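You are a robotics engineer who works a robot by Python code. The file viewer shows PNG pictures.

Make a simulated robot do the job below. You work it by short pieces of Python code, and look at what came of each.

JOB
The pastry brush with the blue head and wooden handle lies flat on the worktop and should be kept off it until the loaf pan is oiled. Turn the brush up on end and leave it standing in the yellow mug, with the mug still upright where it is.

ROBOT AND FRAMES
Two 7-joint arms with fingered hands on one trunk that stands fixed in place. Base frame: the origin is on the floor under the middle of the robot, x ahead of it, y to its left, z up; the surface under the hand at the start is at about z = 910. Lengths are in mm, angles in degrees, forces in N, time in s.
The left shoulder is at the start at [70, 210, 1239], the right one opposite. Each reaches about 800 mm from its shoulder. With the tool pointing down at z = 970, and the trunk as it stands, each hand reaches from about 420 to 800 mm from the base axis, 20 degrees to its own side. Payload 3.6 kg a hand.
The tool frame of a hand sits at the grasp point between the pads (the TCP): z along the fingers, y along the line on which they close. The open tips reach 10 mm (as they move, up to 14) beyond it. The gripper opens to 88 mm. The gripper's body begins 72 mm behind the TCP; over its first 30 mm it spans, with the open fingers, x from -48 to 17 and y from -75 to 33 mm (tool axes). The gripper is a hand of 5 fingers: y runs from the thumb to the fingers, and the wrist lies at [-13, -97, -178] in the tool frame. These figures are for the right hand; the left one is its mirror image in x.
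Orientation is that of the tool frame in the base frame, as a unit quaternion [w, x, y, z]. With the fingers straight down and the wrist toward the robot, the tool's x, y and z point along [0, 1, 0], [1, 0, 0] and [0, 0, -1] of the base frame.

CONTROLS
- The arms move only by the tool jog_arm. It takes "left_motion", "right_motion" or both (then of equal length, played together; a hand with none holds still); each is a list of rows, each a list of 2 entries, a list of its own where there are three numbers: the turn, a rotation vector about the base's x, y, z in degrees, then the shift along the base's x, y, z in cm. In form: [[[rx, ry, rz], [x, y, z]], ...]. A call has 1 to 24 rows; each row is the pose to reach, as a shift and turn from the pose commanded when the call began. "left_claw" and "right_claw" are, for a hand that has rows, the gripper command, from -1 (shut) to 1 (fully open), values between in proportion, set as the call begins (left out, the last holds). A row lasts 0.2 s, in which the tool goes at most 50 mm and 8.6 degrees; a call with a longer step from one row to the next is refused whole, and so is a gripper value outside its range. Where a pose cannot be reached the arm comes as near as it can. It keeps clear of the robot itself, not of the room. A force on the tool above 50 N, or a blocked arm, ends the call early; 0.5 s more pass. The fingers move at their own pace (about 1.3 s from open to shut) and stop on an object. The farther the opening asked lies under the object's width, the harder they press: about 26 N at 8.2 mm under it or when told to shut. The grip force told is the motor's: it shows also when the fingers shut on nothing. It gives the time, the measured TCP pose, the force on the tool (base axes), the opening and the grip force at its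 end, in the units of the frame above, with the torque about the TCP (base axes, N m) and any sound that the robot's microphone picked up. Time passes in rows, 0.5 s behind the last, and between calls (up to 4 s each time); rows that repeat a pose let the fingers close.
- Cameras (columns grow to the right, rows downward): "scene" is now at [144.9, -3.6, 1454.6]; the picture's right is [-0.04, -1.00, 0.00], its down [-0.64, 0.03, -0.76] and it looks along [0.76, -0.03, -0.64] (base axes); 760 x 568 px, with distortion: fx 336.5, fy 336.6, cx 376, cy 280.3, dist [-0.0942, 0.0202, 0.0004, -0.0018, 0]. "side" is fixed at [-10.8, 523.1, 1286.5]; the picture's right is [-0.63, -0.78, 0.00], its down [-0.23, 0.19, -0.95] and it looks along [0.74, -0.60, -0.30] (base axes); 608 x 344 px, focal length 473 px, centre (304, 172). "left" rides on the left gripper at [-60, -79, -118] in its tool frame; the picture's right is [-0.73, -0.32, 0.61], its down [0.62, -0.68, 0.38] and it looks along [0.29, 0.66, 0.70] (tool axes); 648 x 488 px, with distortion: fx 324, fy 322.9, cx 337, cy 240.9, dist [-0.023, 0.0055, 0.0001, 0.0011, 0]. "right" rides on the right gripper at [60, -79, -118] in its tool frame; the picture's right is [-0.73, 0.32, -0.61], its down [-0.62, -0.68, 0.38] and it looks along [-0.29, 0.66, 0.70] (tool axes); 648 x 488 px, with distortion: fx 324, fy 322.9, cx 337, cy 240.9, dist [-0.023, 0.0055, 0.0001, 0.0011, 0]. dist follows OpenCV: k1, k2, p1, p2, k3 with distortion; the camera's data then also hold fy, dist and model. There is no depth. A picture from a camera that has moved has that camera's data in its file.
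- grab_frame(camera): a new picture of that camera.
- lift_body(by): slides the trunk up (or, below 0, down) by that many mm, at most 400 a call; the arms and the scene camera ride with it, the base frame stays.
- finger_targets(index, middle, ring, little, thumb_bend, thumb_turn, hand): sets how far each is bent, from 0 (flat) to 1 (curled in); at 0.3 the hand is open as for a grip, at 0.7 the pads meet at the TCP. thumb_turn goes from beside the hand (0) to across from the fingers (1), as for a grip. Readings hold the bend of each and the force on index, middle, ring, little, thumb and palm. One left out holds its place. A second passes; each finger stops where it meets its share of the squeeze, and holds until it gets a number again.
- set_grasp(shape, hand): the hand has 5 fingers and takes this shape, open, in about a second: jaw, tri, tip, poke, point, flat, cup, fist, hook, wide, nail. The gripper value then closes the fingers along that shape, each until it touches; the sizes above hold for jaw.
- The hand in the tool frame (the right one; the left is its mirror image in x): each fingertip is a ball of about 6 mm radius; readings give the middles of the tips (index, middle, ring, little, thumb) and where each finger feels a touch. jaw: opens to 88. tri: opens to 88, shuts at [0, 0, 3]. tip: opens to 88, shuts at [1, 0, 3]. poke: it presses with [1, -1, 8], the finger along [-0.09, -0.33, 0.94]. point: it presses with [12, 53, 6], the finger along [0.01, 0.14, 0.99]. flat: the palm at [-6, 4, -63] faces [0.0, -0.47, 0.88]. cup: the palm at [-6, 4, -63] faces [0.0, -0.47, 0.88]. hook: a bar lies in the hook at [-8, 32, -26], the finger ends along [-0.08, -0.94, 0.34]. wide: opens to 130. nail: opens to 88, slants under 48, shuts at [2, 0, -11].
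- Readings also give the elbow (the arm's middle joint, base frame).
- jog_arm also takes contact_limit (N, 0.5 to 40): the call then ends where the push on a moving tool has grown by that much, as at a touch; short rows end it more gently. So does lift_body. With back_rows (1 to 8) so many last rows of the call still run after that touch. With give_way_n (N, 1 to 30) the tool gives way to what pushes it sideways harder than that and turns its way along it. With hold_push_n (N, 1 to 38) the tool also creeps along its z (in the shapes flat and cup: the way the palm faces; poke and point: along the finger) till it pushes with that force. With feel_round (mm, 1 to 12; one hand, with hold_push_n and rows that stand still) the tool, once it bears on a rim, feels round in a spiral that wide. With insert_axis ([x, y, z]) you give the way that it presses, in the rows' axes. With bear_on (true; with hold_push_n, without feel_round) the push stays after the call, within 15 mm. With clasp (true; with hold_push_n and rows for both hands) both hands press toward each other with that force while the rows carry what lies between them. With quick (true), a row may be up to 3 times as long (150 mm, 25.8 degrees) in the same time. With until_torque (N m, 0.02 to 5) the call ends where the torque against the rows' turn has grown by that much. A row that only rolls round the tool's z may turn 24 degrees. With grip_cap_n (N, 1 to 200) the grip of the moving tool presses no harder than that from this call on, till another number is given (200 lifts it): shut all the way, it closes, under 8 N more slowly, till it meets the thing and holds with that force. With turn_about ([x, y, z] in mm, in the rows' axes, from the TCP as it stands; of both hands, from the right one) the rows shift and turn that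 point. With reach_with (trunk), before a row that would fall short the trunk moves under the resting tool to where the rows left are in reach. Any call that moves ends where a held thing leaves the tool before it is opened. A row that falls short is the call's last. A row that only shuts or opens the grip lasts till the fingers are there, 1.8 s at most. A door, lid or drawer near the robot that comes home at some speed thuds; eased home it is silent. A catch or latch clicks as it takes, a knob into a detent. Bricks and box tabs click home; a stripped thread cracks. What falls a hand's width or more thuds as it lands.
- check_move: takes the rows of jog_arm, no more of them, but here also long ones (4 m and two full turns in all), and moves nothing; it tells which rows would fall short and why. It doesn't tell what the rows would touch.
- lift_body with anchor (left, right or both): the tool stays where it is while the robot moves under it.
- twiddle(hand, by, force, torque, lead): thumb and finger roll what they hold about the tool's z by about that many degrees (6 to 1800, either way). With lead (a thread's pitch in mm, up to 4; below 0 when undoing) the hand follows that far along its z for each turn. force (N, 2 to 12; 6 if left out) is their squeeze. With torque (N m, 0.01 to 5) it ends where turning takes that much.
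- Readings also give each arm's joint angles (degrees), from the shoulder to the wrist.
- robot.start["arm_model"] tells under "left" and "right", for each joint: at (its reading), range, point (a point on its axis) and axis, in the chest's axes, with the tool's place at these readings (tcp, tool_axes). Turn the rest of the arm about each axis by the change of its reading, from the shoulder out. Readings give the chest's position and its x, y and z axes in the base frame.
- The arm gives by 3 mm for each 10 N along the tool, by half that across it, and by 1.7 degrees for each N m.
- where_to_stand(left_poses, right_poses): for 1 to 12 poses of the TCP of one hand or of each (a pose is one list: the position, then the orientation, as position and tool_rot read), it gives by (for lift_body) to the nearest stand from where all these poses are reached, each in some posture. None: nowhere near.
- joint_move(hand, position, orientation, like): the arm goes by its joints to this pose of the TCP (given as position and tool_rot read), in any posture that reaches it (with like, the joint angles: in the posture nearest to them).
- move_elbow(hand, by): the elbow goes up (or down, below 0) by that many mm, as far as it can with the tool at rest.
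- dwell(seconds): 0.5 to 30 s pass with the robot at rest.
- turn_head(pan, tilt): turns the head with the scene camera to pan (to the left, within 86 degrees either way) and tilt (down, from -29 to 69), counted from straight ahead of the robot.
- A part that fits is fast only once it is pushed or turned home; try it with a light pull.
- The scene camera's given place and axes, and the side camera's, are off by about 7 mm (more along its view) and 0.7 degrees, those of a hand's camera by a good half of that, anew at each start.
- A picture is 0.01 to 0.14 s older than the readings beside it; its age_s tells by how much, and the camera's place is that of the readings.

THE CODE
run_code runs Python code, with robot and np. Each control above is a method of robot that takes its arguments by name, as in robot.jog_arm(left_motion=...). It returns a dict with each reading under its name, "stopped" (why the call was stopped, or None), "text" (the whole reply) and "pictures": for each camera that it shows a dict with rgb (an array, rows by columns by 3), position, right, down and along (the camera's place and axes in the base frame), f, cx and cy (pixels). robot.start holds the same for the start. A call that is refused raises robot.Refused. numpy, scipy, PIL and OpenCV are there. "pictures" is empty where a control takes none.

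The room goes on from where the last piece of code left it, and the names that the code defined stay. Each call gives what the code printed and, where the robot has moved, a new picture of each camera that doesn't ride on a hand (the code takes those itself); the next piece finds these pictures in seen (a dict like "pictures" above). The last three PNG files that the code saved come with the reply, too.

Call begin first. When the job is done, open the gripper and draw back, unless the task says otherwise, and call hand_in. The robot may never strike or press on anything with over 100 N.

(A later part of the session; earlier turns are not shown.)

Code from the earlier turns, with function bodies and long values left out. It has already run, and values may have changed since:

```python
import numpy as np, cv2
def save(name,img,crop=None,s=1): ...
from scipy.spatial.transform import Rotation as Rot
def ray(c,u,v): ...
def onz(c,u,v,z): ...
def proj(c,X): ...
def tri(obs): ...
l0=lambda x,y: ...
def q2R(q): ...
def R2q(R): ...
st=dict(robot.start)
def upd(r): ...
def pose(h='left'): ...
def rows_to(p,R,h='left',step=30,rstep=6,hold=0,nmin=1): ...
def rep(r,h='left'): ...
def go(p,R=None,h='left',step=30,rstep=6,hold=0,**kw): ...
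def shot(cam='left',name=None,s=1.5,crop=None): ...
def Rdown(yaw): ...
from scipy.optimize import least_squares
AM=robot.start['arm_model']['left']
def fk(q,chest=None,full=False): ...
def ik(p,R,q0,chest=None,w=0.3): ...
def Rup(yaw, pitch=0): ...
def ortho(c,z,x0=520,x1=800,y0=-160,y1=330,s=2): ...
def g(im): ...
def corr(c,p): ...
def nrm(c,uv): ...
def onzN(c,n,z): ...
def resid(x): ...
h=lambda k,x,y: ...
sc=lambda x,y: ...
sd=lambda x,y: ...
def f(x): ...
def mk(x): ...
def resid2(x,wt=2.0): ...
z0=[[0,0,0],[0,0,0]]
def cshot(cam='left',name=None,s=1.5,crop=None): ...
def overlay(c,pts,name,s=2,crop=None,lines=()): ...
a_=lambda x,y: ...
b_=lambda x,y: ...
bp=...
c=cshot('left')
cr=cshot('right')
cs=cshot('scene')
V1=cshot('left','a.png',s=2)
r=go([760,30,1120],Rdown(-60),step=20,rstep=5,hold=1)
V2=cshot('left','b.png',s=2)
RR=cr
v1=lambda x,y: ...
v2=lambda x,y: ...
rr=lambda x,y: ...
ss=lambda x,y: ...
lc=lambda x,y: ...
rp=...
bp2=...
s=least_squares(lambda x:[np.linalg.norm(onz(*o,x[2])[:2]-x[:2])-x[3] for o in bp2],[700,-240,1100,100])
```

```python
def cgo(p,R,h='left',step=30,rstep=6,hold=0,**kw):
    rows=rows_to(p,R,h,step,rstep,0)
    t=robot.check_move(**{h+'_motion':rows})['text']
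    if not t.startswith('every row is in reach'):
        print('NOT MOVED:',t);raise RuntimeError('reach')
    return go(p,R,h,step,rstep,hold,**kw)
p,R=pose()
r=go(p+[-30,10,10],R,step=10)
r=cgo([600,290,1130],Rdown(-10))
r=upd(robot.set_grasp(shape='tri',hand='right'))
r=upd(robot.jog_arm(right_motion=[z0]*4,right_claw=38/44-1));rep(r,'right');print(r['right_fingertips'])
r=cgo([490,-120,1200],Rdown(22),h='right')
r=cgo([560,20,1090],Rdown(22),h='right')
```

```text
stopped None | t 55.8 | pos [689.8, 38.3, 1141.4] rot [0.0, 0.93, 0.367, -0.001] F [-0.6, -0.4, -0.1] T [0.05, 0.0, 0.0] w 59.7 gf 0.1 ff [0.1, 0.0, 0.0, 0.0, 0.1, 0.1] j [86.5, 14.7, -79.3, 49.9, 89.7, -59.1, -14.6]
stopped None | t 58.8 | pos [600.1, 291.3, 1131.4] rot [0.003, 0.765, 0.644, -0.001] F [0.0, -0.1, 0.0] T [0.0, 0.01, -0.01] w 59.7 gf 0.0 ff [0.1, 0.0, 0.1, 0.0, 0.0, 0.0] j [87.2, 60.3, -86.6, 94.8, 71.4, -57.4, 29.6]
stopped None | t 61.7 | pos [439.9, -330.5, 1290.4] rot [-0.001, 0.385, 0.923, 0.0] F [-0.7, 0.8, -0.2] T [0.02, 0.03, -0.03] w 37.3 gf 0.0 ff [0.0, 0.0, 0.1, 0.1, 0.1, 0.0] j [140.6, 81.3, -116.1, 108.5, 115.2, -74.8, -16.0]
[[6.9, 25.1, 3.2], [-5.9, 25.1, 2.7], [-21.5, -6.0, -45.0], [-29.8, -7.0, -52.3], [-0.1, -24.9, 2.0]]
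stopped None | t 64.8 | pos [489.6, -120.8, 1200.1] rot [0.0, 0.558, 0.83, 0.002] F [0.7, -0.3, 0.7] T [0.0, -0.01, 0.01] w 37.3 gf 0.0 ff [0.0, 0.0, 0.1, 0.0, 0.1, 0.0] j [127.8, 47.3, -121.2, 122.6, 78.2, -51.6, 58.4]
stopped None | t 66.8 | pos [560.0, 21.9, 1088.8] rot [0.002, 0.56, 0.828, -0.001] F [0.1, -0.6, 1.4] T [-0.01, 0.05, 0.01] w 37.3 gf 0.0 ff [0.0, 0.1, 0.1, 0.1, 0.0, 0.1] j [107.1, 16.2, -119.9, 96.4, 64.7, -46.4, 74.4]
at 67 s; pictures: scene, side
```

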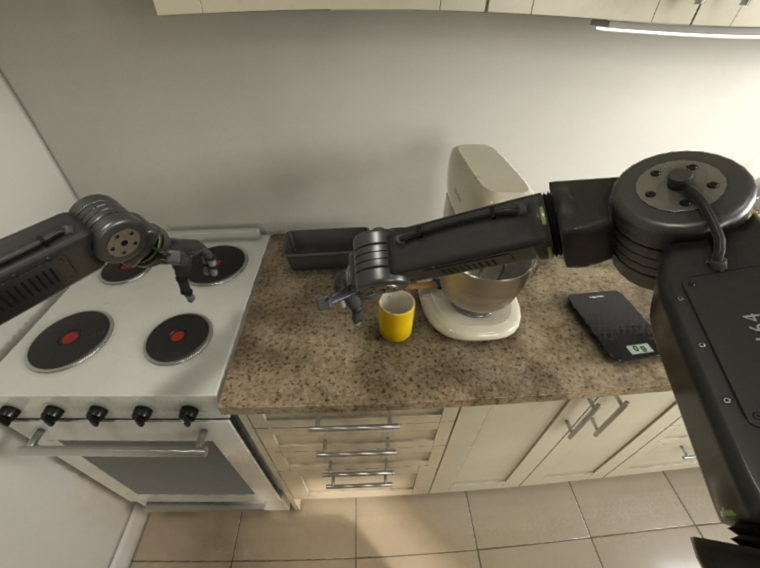

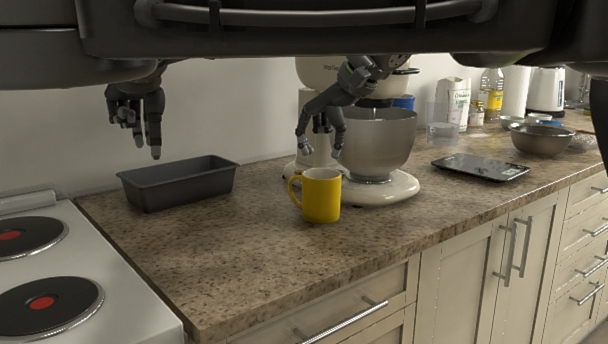

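```python
for tp,tR in (([580,250,1060],Rup(-100,25)),([560,260,1060],Rup(-95,30)),([580,260,1060],Rup(-90,20))):
    print(robot.check_move(left_motion=rows_to(tp,tR))['text'][:200])
    q,e=ik(np.array(tp,float),tR,np.array(st['left_joint angles']));print(q,e,fk(q,None,True)[2][3],fk(q,None,True)[2][5])
r=cgo([570,260,1070],Rup(-95,20))
W1=cshot('left','a.png',s=2)
```

```text
every row is in reach
left fingertips at the last pose, as now bent (base frame): [[611.0, 237.0, 1064.0], [613.0, 242.0, 1051.0], [582.0, 301.0, 1060.0], [583.0, 309.0, 1054.0], [544.0, 253.0, 1058.0
[ 43.9  52.5 -49.2  67.7 136.9 -52.4 -11.2] 0.007775111093606087 [ 226.3  440.8 1179. ] [ 513.5  430.8 1123.7]
every row is in reach
left fingertips at the last pose, as now bent (base frame): [[592.0, 249.0, 1063.0], [594.0, 256.0, 1051.0], [558.0, 311.0, 1065.0], [558.0, 320.0, 1060.0], [524.0, 260.0, 1058.0
[ 41.2  61.5 -52.3  80.9 135.6 -40.5  -6.9] 0.009486298677603686 [ 194.3  469.3 1199.3] [ 477.4  428.1 1138. ]
every row is in reach
left fingertips at the last pose, as now bent (base frame): [[613.0, 253.0, 1064.0], [614.0, 258.0, 1051.0], [573.0, 310.0, 1056.0], [572.0, 318.0, 1049.0], [544.0, 256.0, 1058.0
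[ 30.8  52.5 -34.6  75.  132.  -44.1  -4.2] 0.002077974981532265 [ 194.2  444.  1153.6] [ 483.1  431.4 1108.9]
stopped None | t 69.8 | pos [568.2, 261.4, 1068.7] rot [0.385, 0.606, 0.553, -0.422] F [-0.5, -0.2, 0.1] T [-0.01, -0.02, -0.02] w 59.7 gf 0.1 ff [0.0, 0.0, 0.1, 0.0, 0.0, 0.0] j [42.7, 59.4, -54.8, 74.6, 150.4, -44.8, -14.9]
at 70 s; pictures: scene, side, a.png
```

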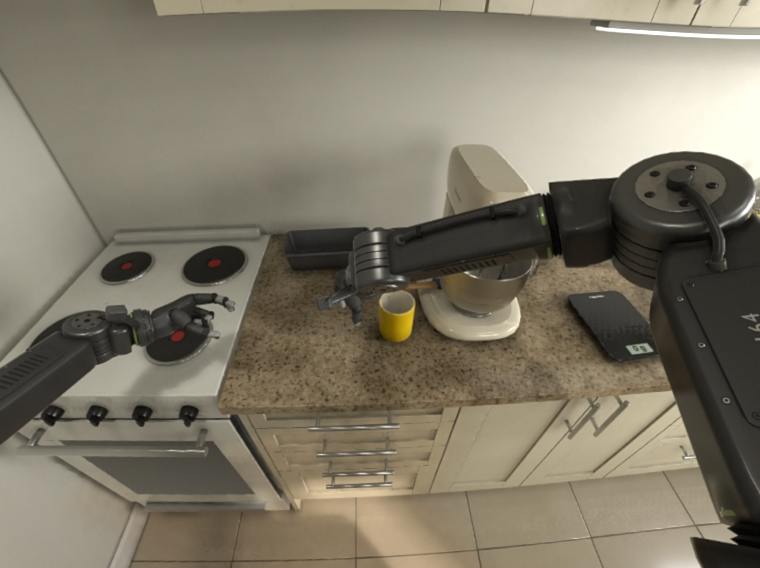

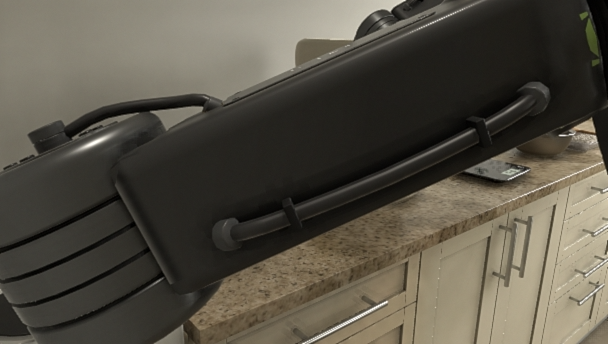

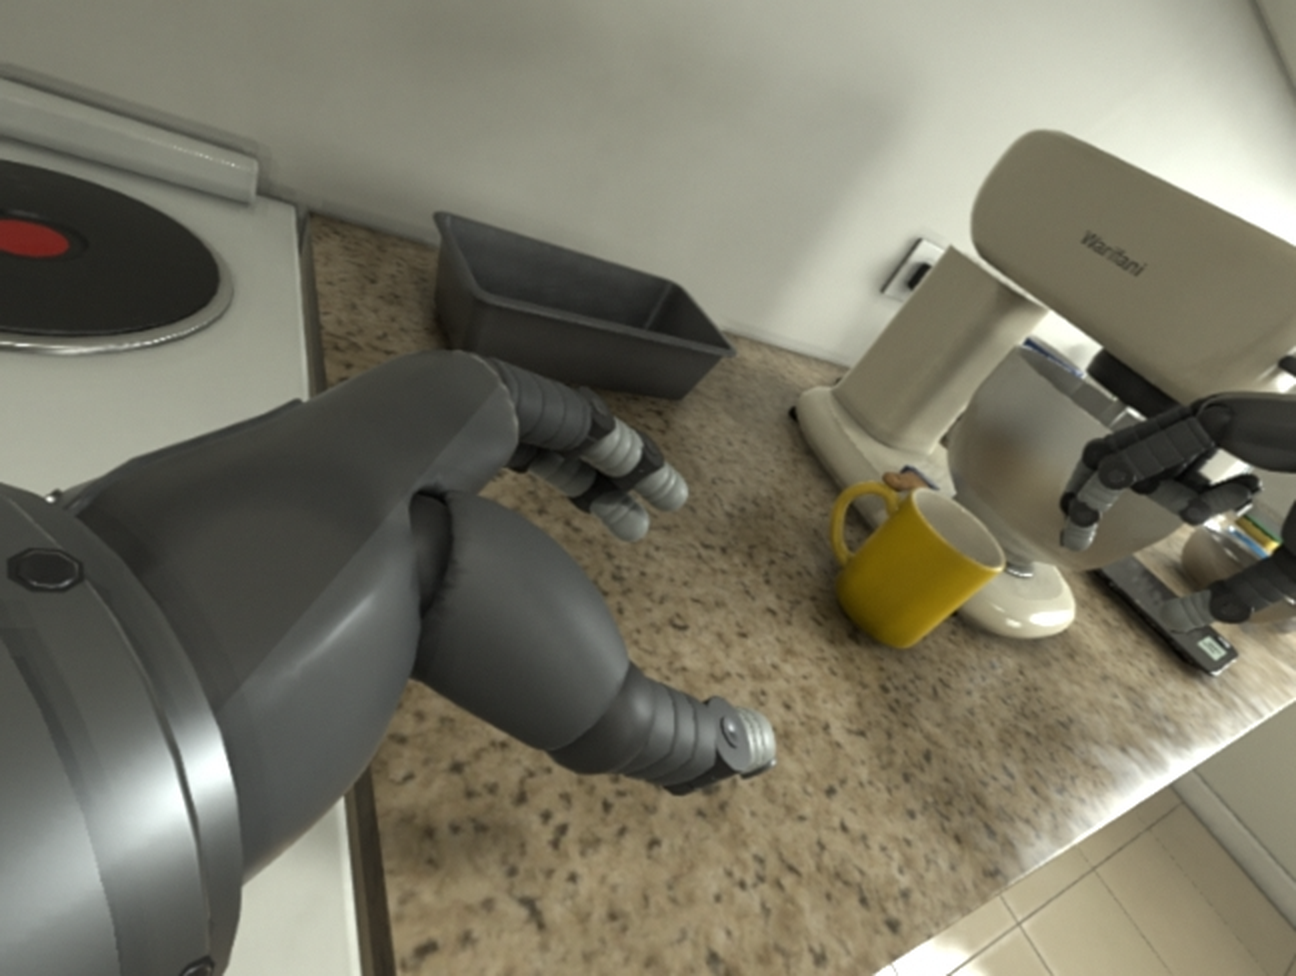

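```python
r=cgo([560,270,1100],Rup(-112,10))
W1=cshot('left');SS=cshot('scene')
# sphere model of right hand (tool frame)
def seg(a,b,ra,rb,n=4): return [(np.array(a,float)+(np.array(b,float)-a)*t,ra+(rb-ra)*t) for t in np.linspace(0,1,n)]
HM=seg([0,-25,2],[2,-38,-14],7,9,3)+seg([2,-38,-14],[5,-36,-45],9,12,3)+seg([5,-36,-45],[3,-25,-75],13,18,3)
for x in (7,-7): HM+=seg([x,25,3],[x*1.2,42,-28],7,8)+seg([x*1.2,42,-28],[x*1.4,22,-65],8,11)
for x in (-23,-36): HM+=seg([x*.88,-6,-47],[x,22,-30],7,8)+seg([x,22,-30],[x,20,-65],8,11)
for x in (5,-15,-32): HM+=seg([x,5,-75],[x*.6-5,-35,-100],16,22)
HM+=seg([-13,-50,-116],[-13,-97,-178],33,42)+[(np.array([63,-85,-125.]),22)]
def draw(c,p,R,name,s=2,model=None,crop=None):
    im=cv2.resize(np.asarray(c['rgb']),None,fx=s,fy=s,interpolation=cv2.INTER_CUBIC)
    for q,rad in (model or HM):
        X=p+R.apply(q);u=(proj(c,X)[0]+.5)*s-.5;d=(X-c['position'])@c['along']
        cv2.circle(im,(int(u[0]),int(u[1])),int(rad/d*c['f']*s),(0,255,0),1)
    if crop: im=im[crop[1]*s:crop[3]*s,crop[0]*s:crop[2]*s]
    save(name,im)
p,R=pose('right');draw(W1,p,R,'a.png',3,crop=(320,0,648,400));save('b.png',W1['rgb'],(320,0,648,400),3)
```

```text
stopped None | t 72.0 | pos [561.5, 267.4, 1099.9] rot [0.358, 0.635, 0.428, -0.533] F [-0.5, 0.1, 0.2] T [-0.02, -0.02, 0.02] w 59.8 gf 0.1 ff [0.0, 0.0, 0.0, 0.1, 0.0, 0.0] j [48.5, 46.6, -46.0, 50.7, 145.6, -78.1, -13.7]
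at 72 s; pictures: scene, side, a.png, b.png
```

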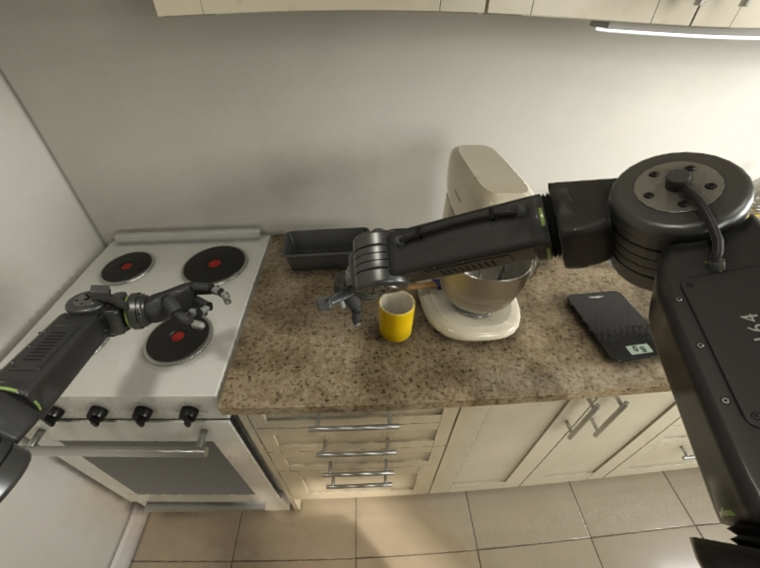

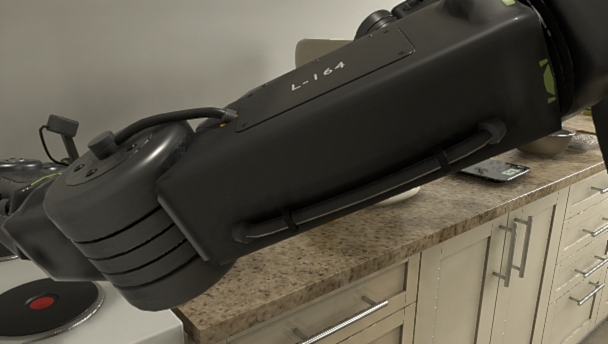

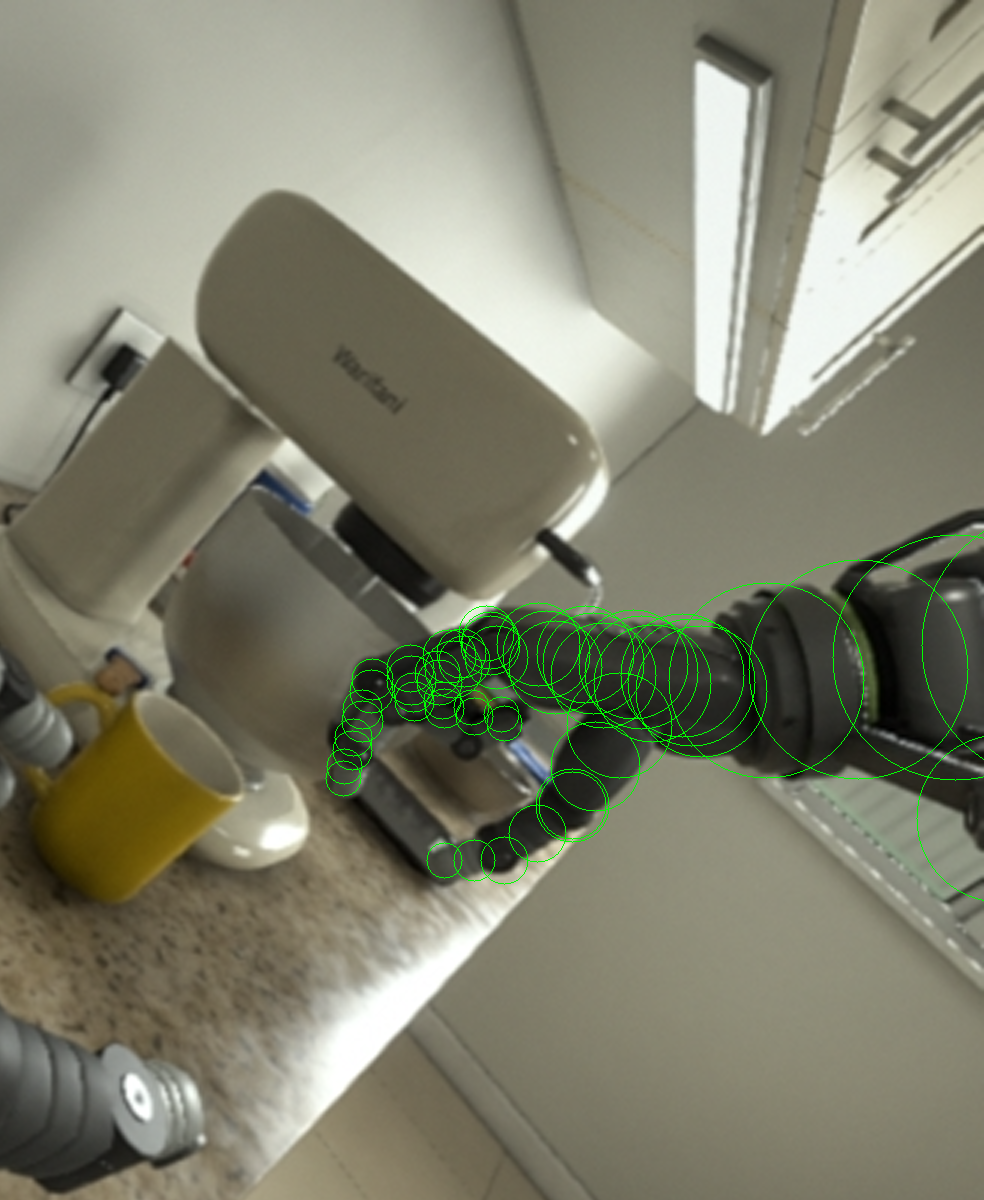

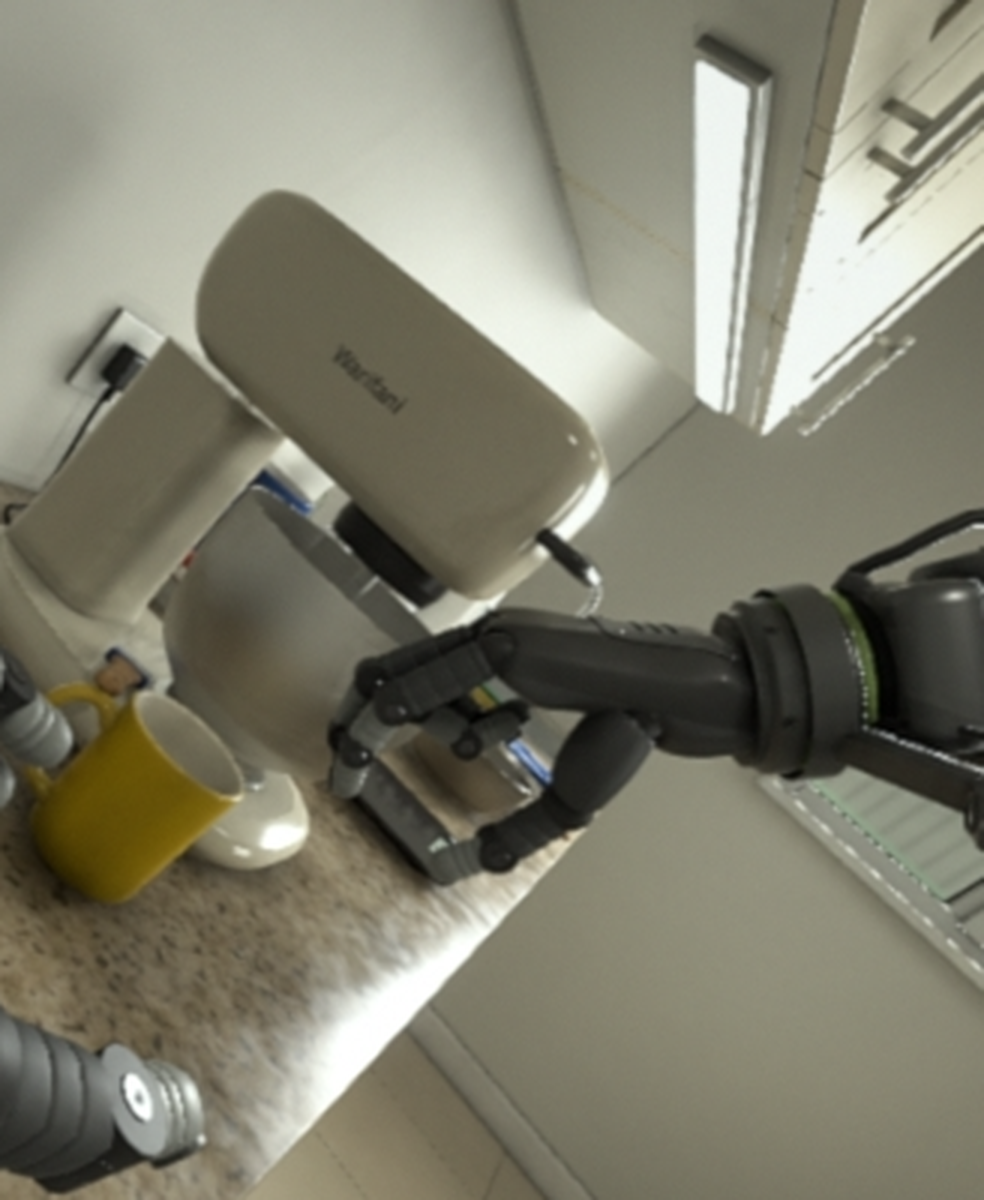

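```python
w1=lambda x,y:(W1,320+x/3-.33,y/3-.33)
print(tri([a_(392,368),b_(470,207),w1(543,538)]),tri([a_(420,402),w1(595,578)]),tri([b_(250,191),w1(370,380)]))
def fkh(h,q,chest=None):
    global AM
    old=AM;AM=robot.start['arm_model'][h];o=fk(q,chest,True);AM=old;return o
def ikh(h,p,R,q0,chest=None,w=0.3):
    global AM
    old=AM;AM=robot.start['arm_model'][h];o=ik(np.array(p,float),R,np.array(q0,float),chest,w);AM=old;return o
MC=np.array([666.3,-73.6])
def dmug(X):
    rr_=np.hypot(X[:,0]-MC[0],X[:,1]-MC[1]);return np.hypot(np.maximum(np.abs(rr_-37)-2.5,0),np.maximum(X[:,2]-1006,0))
def dbowl(X):
    rr_=np.hypot(X[:,0]-721,X[:,1]+270);zz=np.linspace(965,1099,30);rad=np.interp(zz,[965,985,1020,1060,1099],[55,76,91,97,100])
    return np.min(np.hypot(np.maximum(rr_[:,None]-rad,0),X[:,2:3]-zz),1)
def dbox(X,a,b): return np.linalg.norm(np.maximum(np.maximum(np.array(a)-X,X-np.array(b)),0),axis=1)
def clear(p,R,model=None):
    model=model or HM
    X=np.array([p+R.apply(q) for q,_ in model]);rad=np.array([x for _,x in model])
    return [round(float(np.min(d-rad)),1) for d in (dmug(X),dbowl(X),dbox(X,[650,-330,1115],[960,-208,1245]),dbox(X,[615,-310,1180],[660,-228,1205]))]
H2=np.array([715.3,-53.8,999]);N2=np.array([766,-181.6,963.]);u2=(N2-H2)/np.linalg.norm(N2-H2);E2=H2-8*u2
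yaw2=np.degrees(np.arctan2(u2[0],-u2[1]));print(yaw2,u2.tolist())
def gpose(s_,al,be):
    R=Rot.from_rotvec(u2*np.radians(be))*Rdown(yaw2)*Rot.from_euler('y',-al,degrees=True)
    return E2+u2*s_-R.apply([0,0,2.]),R
print('z axis for be=+10',gpose(80,0,10)[1].as_matrix()[:,2].round(2).tolist())
ch=np.array(st['chest position'])+[0,0,-80]
for s_ in (72,80,90):
  for al in (0,8,15):
    for be in (-8,0,8):
        p,R=gpose(s_,al,be);q,e=ikh('right',p,R,st['right_joint angles'],ch)
        print(s_,al,be,clear(p,R),q,round(e,1))
```

```text
(array([ 650.1, -233.2, 1197.2]), [1.3, 0.4, 1.1]) (array([ 613.2, -232. , 1200.2]), [1.7, 1.7]) (array([ 785.5, -203.2, 1197.5]), [0.5, 0.5])
21.638901633390034 [0.3567298712920127, -0.899212574972765, -0.25329931689373664]
z axis for be=+10 [0.16, 0.06, -0.99]
72 0 -8 [14.8, 1.0, 13.5, 35.7] [  86.1   -0.3 -110.7   11.1  117.3  -52.   -15.7] 7.4
72 0 0 [11.8, -2.5, 6.8, 28.9] [ 83.9  12.2 -92.7  35.1  88.6 -45.8   2. ] 0.0
72 0 8 [8.2, -2.5, 6.3, 29.2] [ 82.4  19.9 -92.7  50.3  75.3 -37.8  18.1] 0.0
72 8 -8 [12.1, 16.6, 36.5, 57.0] [  86.1   -2.5 -109.6   11.1  107.1  -51.7  -13.1] 2.4
72 8 0 [7.6, 13.8, 30.5, 51.8] [ 83.9  12.5 -92.7  40.6  74.9 -47.2  10.4] 0.0
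72 8 8 [4.0, 14.3, 31.4, 51.0] [ 78.4  18.8 -83.7  53.5  55.9 -45.1  23.4] 0.0
72 15 -8 [8.5, 30.0, 56.4, 76.7] [ 82.4   0.5 -81.6  21.   67.3 -55.7  -5.1] 0.0
72 15 0 [3.9, 28.0, 51.7, 72.3] [ 81.9  12.  -88.1  43.9  60.7 -51.1  14.8] 0.0
72 15 8 [0.3, 27.1, 51.8, 71.5] [ 79.5  17.6 -87.3  55.3  48.2 -47.9  29.1] 0.0
80 0 -8 [22.0, -6.6, 6.3, 29.7] [  85.9    0.3 -111.4   11.1  118.4  -51.5  -16.6] 9.1
80 0 0 [18.4, -10.1, -0.4, 22.5] [ 83.8  11.7 -93.4  32.7  91.1 -45.4  -0.7] 0.0
80 0 8 [15.6, -10.4, -1.4, 23.9] [ 83.6  19.8 -96.1  48.7  79.6 -35.9  16.2] 0.0
80 8 -8 [17.7, 8.9, 29.3, 50.3] [  85.8   -1.8 -108.7   11.1  106.5  -51.2  -14. ] 3.9
80 8 0 [14.1, 6.1, 23.1, 45.1] [ 84.1  12.4 -94.1  38.9  77.5 -46.2   8.4] 0.0
80 8 8 [10.7, 6.8, 23.7, 45.0] [ 78.3  19.  -83.7  52.3  57.  -44.3  21.8] 0.0
80 15 -8 [14.0, 22.4, 49.2, 69.7] [ 82.4  -1.6 -79.3  15.2  67.5 -54.6  -9.4] 0.0
80 15 0 [10.4, 20.4, 44.1, 65.6] [ 81.2  12.1 -86.5  42.5  60.4 -50.8  12.9] 0.0
80 15 8 [5.7, 19.7, 44.2, 65.3] [ 83.2  17.8 -95.7  54.3  53.8 -44.   31.1] 0.0
90 0 -8 [30.3, -16.0, -2.7, 22.8] [  85.6    1.2 -111.6   11.1  119.   -50.8  -17.7] 11.2
90 0 0 [27.3, -19.3, -9.4, 14.9] [ 82.5  10.9 -89.1  29.   89.6 -46.3  -4.6] 0.0
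90 0 8 [23.7, -20.2, -11.1, 17.9] [ 83.3  19.7 -96.1  46.7  82.1 -35.4  12.9] 0.0
90 8 -8 [25.9, -0.6, 20.4, 42.2] [  85.6   -0.9 -109.8   11.1  108.2  -50.4  -15.1] 5.8
90 8 0 [22.1, -3.3, 14.0, 37.1] [ 83.3  12.2 -92.3  36.5  77.8 -46.1   5.4] 0.0
90 8 8 [17.4, -2.6, 14.0, 37.9] [ 78.3  19.2 -84.1  50.6  58.8 -43.1  19.8] 0.0
90 15 -8 [21.5, 12.9, 40.2, 61.2] [  84.9   -2.7 -104.6   11.2   94.6  -50.6  -12.3] 1.5
90 15 0 [16.6, 10.9, 34.8, 57.4] [ 81.   12.1 -86.5  40.7  61.7 -49.8  10.8] 0.0
90 15 8 [11.9, 10.4, 34.8, 57.9] [ 78.4  18.1 -85.4  52.9  48.9 -46.4  25.4] 0.0
at 72 s; pictures: none, as the robot has not moved
```

```python
def dbowl(X):
    rr_=np.hypot(X[:,0]-721,X[:,1]+270);zz=np.linspace(945,1099,50);rad=np.interp(zz,[945,963,980,997,1030,1099],[52,55,75,87,95,100])
    return np.min(np.hypot(np.maximum(rr_[:,None]-rad,0),X[:,2:3]-zz),1)
MH=np.array([[MC[0]+rr_*np.cos(.56),MC[1]+rr_*np.sin(.56),z] for rr_,z in ((42,990),(52,992),(62,987),(69,975),(70,960))])
def dmh(X): return np.min(np.linalg.norm(X[:,None]-MH[None],axis=2),1)-6
PG,RG=gpose(80,12,-1)
HC=[(q+([0,9,0] if (i<3) else [0,5,0] if i<6 else [0,0,0]),r_) for i,(q,r_) in enumerate(HM)]
lat=np.cross([0,0,1],u2);lat/=np.linalg.norm(lat);hd=np.array([u2[0],u2[1],0]);hd/=np.linalg.norm(hd)
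BR=[(RG.inv().apply(E2+u2*s_+lat*l-PG),5.5) for s_ in (5,20,40,60,80,100,120,140) for l in (-4,4)]+[(RG.inv().apply(E2+u2*s_+lat*l-PG),6) for s_ in (155,170,185,201) for l in (-12,0,12)]
Qh=np.array([q for q,_ in HC]);Rh=np.array([x for _,x in HC]);Qb=np.array([q for q,_ in BR]);Rb=np.array([x for _,x in BR])
def cl2(p,R):
    X=p+R.apply(Qh);B=p+R.apply(Qb)
    base=np.where(B[:,1]<-150,B[:,2]-942-Rb,99)
    return np.array([np.min(dmug(X)-Rh),np.min(dmh(X)-Rh),np.min(dbowl(X)-Rh),np.min(dmug(B)-Rb),np.min(dmh(B)-Rb),np.min(dbowl(B)-Rb),base.min()])
def wp(d,l,z,pit): return PG-hd*d+lat*l+[0,0,z],Rot.from_rotvec(lat*np.radians(pit))*RG
print(cl2(PG,RG))
for d in (5,15,30,45,60,80,110):
    best=max(((cl2(*wp(d,l,z,pit)).min()-0.02*pit-0.01*z,l,z,pit) for l in (0,4,8) for z in range(5,100,5) for pit in (0,3,6,9,12,15)))
    print(d,best,cl2(*wp(d,*best[1:])))
r=upd(robot.lift_body(by=-80,anchor='both'));rep(r,'right');print(r['chest position'],r['left_position'])
r=cgo([680,-30,1085],RG,h='right',step=20,rstep=4)
A=PG-RG.apply([0,0,60]);print(A,clear(A,RG))
r=cgo(A,RG,h='right',step=12,hold=1);print(r['right_elbow'],r['right_fingertips'])
X1=cshot('right','a.png',s=2);X2=cshot('left','b.png',s=3,crop=(320,60,648,400))
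```

```text
[13.8 56.5 14.4  4.  -1.3  5.5  2.1]
5 (np.float64(9.692905481861596), 8, 20, 6) [20.5 58.6 12.9 18.5 23.6 10.5 10. ]
15 (np.float64(12.120798263322785), 8, 40, 15) [27.  56.  14.8 31.8 45.  13.8 12.8]
30 (np.float64(15.310846642133058), 8, 45, 15) [21.2 45.9 29.1 29.8 42.2 16.1 17.8]
45 (np.float64(19.617821718332532), 8, 50, 15) [20.4 38.7 43.8 27.7 39.8 21.4 22.8]
60 (np.float64(24.21505299102566), 8, 60, 15) [28.5 39.7 61.2 28.4 40.8 25.1 32.8]
80 (np.float64(32.19007043922997), 8, 85, 15) [53.3 61.2 89.7 34.2 52.  33.3 99. ]
110 (np.float64(43.21744268133489), 8, 95, 3) [ 66.1  76.9 129.2  44.2  59.2  44.5  99. ]
stopped None | t 73.8 | pos [560.5, 22.2, 1088.8] rot [0.002, 0.56, 0.828, 0.0] F [-0.3, 0.1, -0.2] T [-0.02, -0.01, -0.01] w 37.3 gf 0.0 ff [0.0, 0.0, 0.0, 0.0, 0.0, 0.0] j [115.3, 17.7, -116.0, 96.6, 77.2, -49.9, 66.0]
[3.9, 1.2, 1235.1] [561.0, 267.6, 1100.0]
stopped None | t 76.4 | pos [679.0, -30.3, 1084.9] rot [0.078, 0.557, 0.825, -0.064] F [0.1, 0.3, -0.6] T [-0.03, 0.02, 0.0] w 37.3 gf 0.1 ff [0.0, 0.1, 0.1, 0.0, 0.1, 0.0] j [107.6, 10.2, -116.5, 64.7, 85.4, -51.7, 35.5]
[ 737.1 -106.2 1041.4] [34.7, 36.8, 47.7, 68.3]
stopped None | t 79.0 | pos [736.8, -106.9, 1040.8] rot [0.083, 0.557, 0.824, -0.067] F [0.5, 0.4, 0.2] T [-0.01, -0.02, 0.0] w 37.3 gf 0.1 ff [0.0, 0.0, 0.0, 0.0, 0.0, 0.1] j [97.1, 11.5, -112.4, 45.5, 89.1, -47.1, 14.6]
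[373.8, -242.4, 1259.5] [[6.9, 25.1, 3.2], [-5.9, 25.1, 2.7], [-21.5, -6.0, -45.0], [-29.8, -7.0, -52.3], [-0.1, -24.9, 2.0]]
at 79 s; pictures: scene, side, a.png, b.png
```

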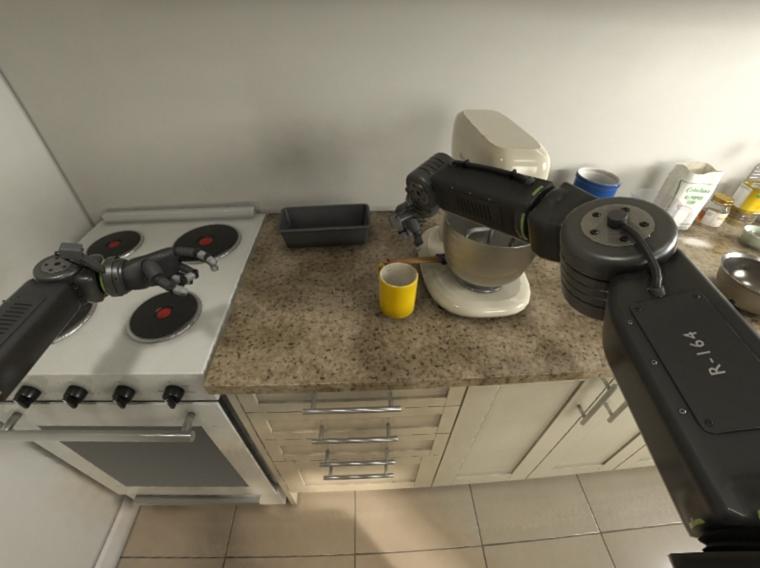

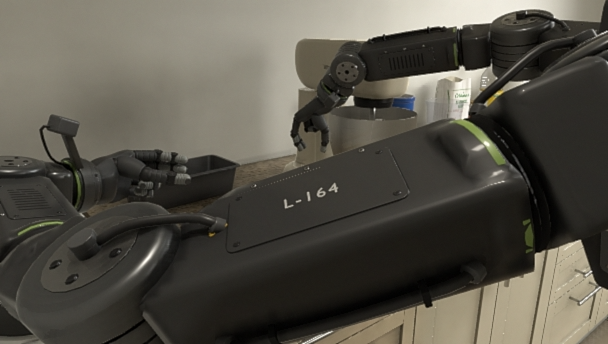

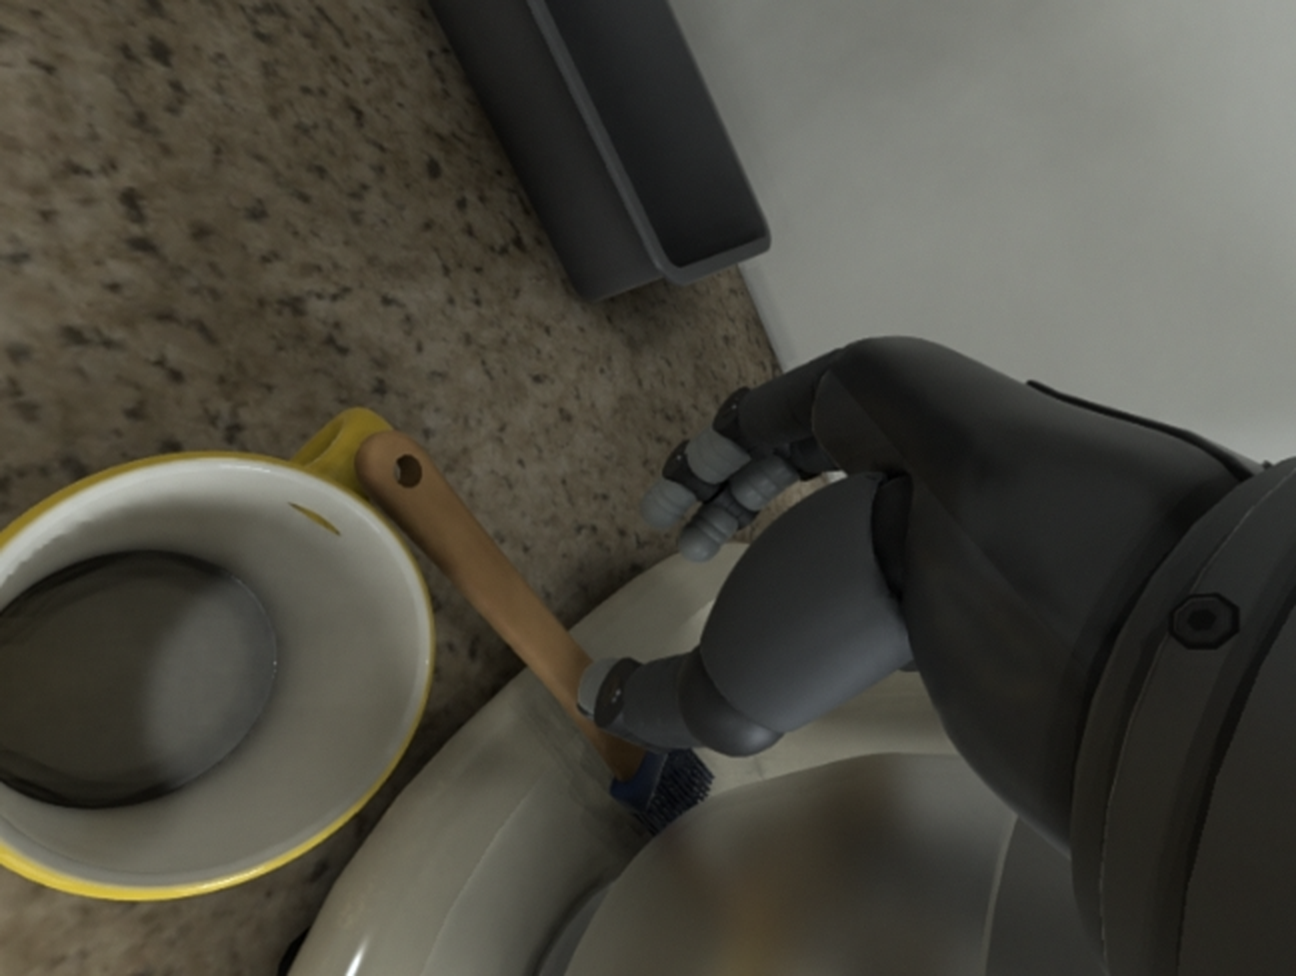

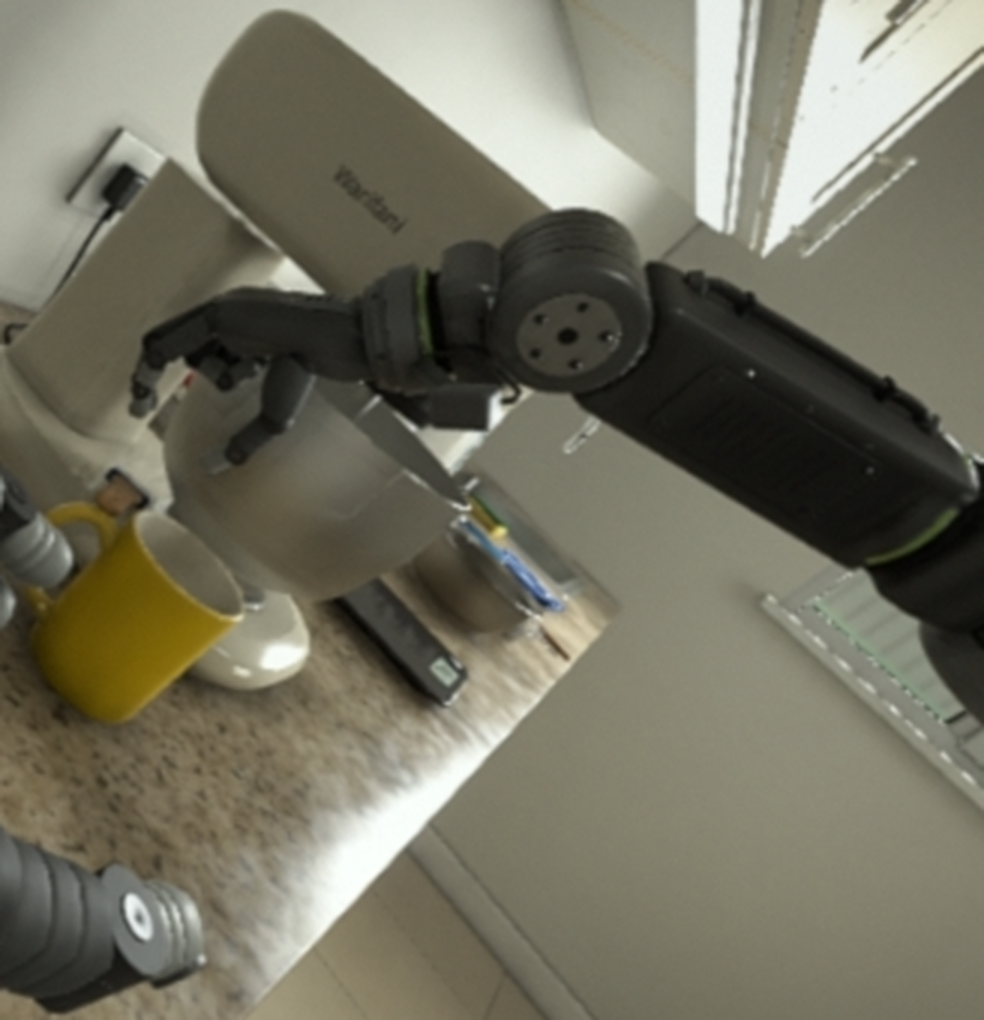

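```python
r=cgo(PG-RG.apply([0,0,22]),RG,h='right',step=5,hold=1,contact_limit=3)
X3=cshot('right');X4=cshot('left')
p,R=pose('right');tips=[p+R.apply(t) for t in r['right_fingertips']]
up2=np.cross(u2,lat)*np.sign(np.cross(u2,lat)[2])
overlay(X3,[tips[0],tips[1],tips[4],H2+5*up2,N2+5*up2,PG],'a.png',s=3,crop=(100,150,450,450),lines=[[E2,N2]])
overlay(X4,[tips[0],tips[1],tips[4],H2,N2,PG],'b.png',s=8,crop=(320,140,440,270),lines=[[E2,N2]])
print(proj(X1,H2+5*up2)*2+.5)
```

```text
stopped None | t 81.1 | pos [741.5, -113.3, 1005.2] rot [0.082, 0.557, 0.824, -0.068] F [-0.5, 0.6, 0.2] T [-0.03, -0.01, 0.03] w 37.3 gf 0.0 ff [0.0, 0.0, 0.0, 0.0, 0.0, 0.1] j [94.5, 10.3, -116.1, 42.6, 91.6, -43.0, 13.5]
[[409.7 466.5]]
at 81 s; pictures: scene, side, a.png, b.png
```

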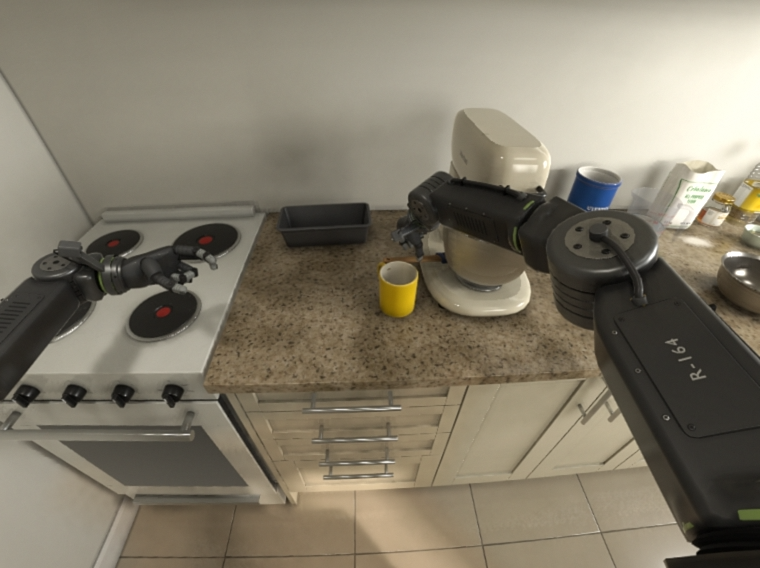

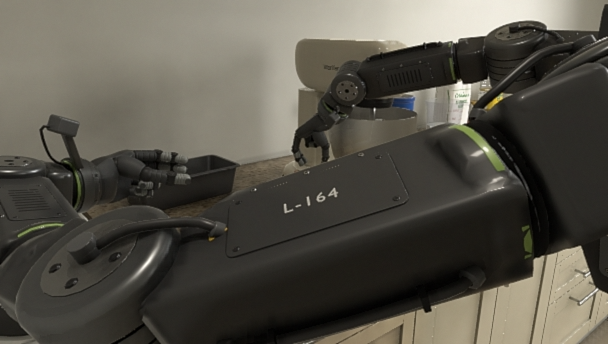

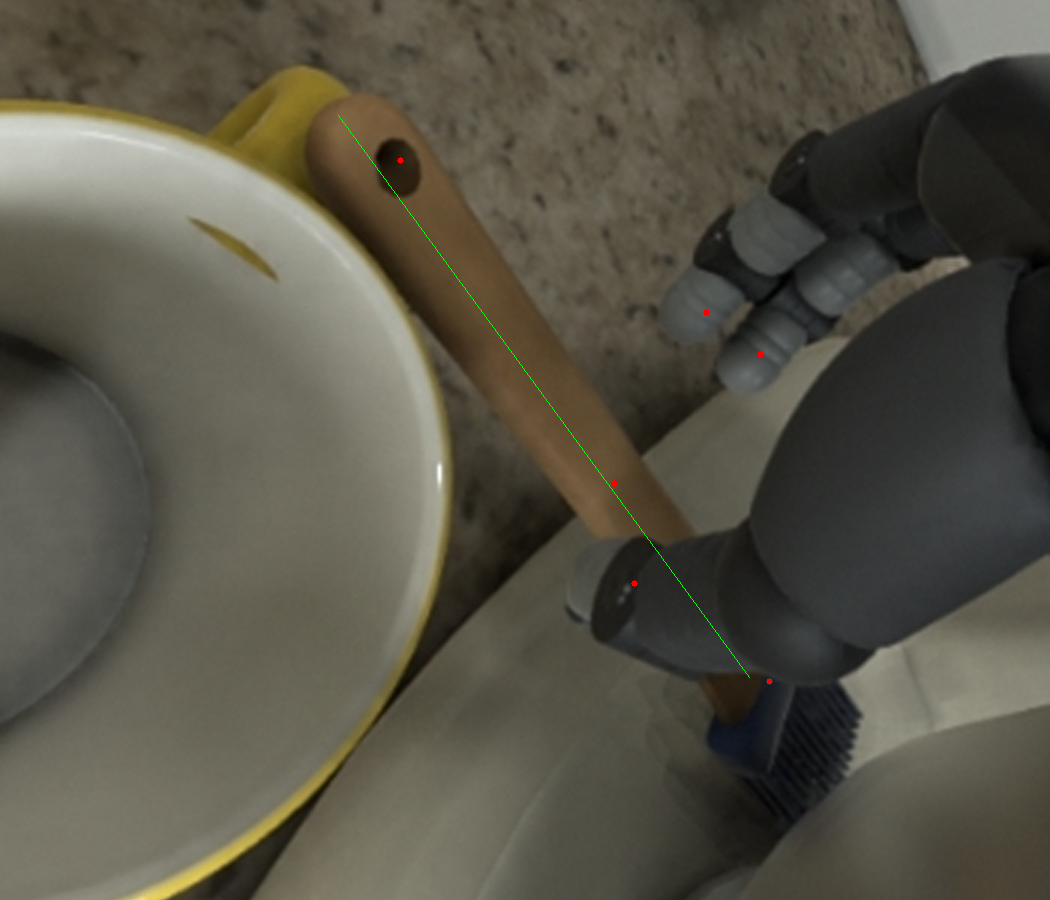

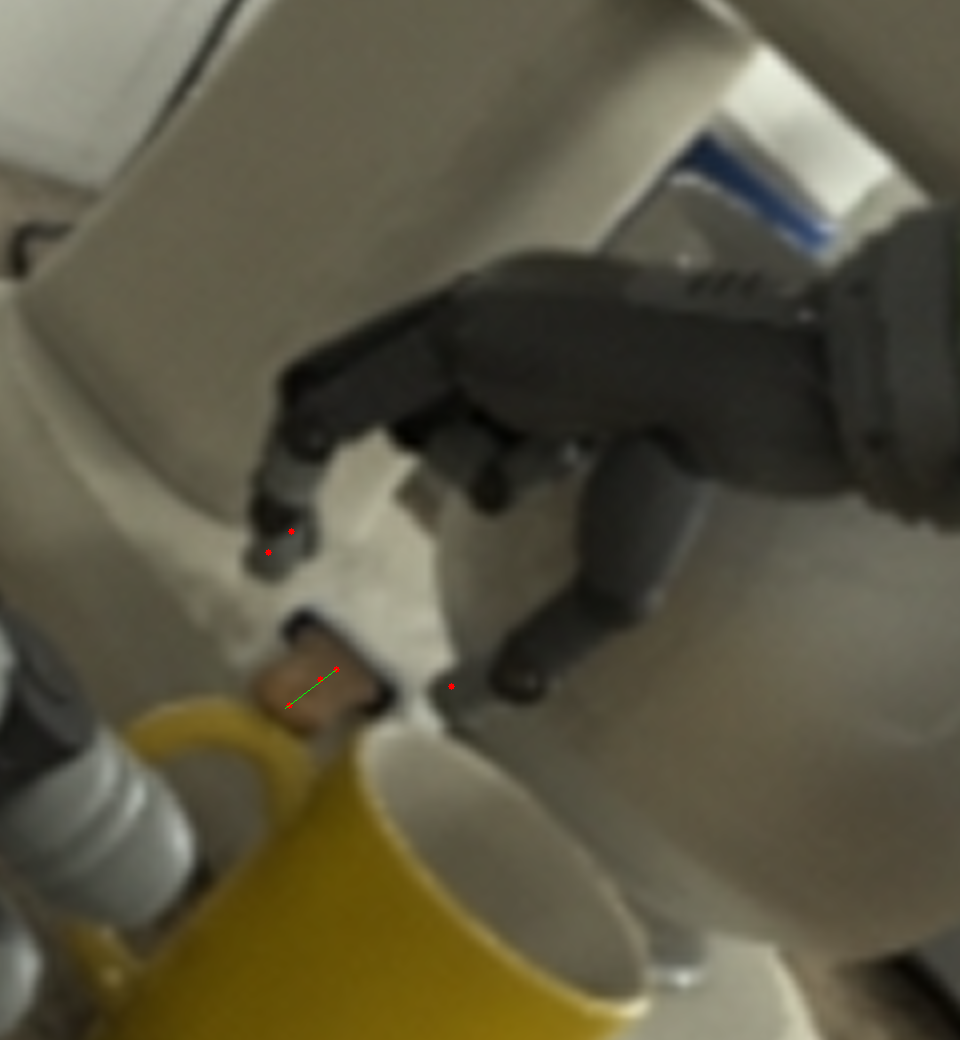

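```python
r=cgo([560,390,1130],Rup(-80,30))
r=cgo(PG,RG,h='right',step=3,hold=1,contact_limit=2)
def path_rows(wps,h):
    p0,R0=pose(h)
    return [[(R*R0.inv()).as_rotvec(degrees=True).tolist(),((np.array(p)-p0)/10).tolist()] for p,R in wps]
W=[wp(*a) for a in [(1,1,4,1),(3,3,11,3.5),(7,6,21,7),(13,8,32,11),(21,8,42,14),(33,8,48,15),(47,8,54,15),(63,8,64,15),(83,8,77,12),(108,8,88,7),(138,5,92,2),(170,0,90,-3)]]
PD=np.array([605,150,932.]);RD=Rot.from_euler('z',11,degrees=True)*wp(0,0,0,-12)[1]
pa,Ra=W[-1]
for t,zz in ((.25,1062),(.5,1048),(.72,1028),(.88,1004),(.97,980),(1,958),(1,942),(1,932)):
    q=pa+(PD-pa)*t;q[2]=zz
    W.append((q,Rot.from_rotvec((RD*Ra.inv()).as_rotvec()*t)*Ra))
for w in W: print(w[0],cl2(*w).min().round(1),(w[0]+w[1].apply(Qb))[:,2].min().round())
print(robot.check_move(right_motion=path_rows(W,'right'))['text'])
X3=cshot('right')
p,R=pose('right');tips=[p+R.apply(t) for t in r['right_fingertips']]
overlay(X3,[tips[0],tips[1],tips[4],H2+5*up2,N2+5*up2,PG],'a.png',s=3,crop=(100,100,450,450),lines=[[E2,N2]])
```

```text
stopped None | t 83.0 | pos [559.4, 389.2, 1129.0] rot [0.385, 0.558, 0.662, -0.321] F [-0.2, -0.1, -0.3] T [0.0, 0.0, 0.02] w 59.8 gf 0.1 ff [0.0, 0.1, 0.0, 0.0, 0.0, 0.0] j [48.8, 79.5, -45.6, 84.1, 134.9, -44.7, 11.5]
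stopped None | t 85.4 | pos [738.8, -118.3, 982.3] rot [0.084, 0.553, 0.826, -0.065] F [-0.1, 0.0, 0.6] T [0.03, -0.02, -0.05] w 37.3 gf 0.1 ff [0.0, 0.1, 0.1, 0.0, 0.0, 0.0] j [91.9, 11.1, -116.1, 42.9, 89.9, -40.1, 13.9]
[ 741.4 -116.8  986.7] 2.7 952.0
[ 742.5 -114.3  993.7] 6.0 954.0
[ 743.9 -109.4 1003.7] 9.0 957.0
[ 743.5 -103.1 1014.7] 12.0 960.0
[ 740.6  -95.7 1024.7] 12.6 965.0
[ 736.1  -84.5 1030.7] 15.8 969.0
[ 731.   -71.5 1036.7] 20.3 975.0
[ 725.1  -56.6 1046.7] 25.5 985.0
[ 717.7  -38.  1059.7] 31.2 1003.0
[ 708.5  -14.8 1070.7] 33.5 1024.0
[ 694.6   12.  1074.7] 34.1 1038.0
[ 678.2   39.9 1072.7] 34.6 1046.0
[ 659.9   67.4 1062. ] 28.3 1040.0
[ 641.6   94.9 1048. ] 25.7 1031.0
[ 625.5  119.2 1028. ] 37.3 1015.0
[ 613.8  136.8 1004. ] 54.8 994.0
[607.2 146.7 980. ] 65.6 972.0
[605. 150. 958.] 69.3 951.0
[605. 150. 942.] 69.3 935.0
[605. 150. 932.] 69.3 925.0
every row is in reach
right fingertips at the last pose, as now bent (base frame): [[623.0, 168.0, 926.0], [630.0, 157.0, 932.0], [601.0, 147.0, 983.0], [604.0, 141.0, 992.0], [585.0, 136.0, 931.0]]
at 85 s; pictures: scene, side, a.png
```

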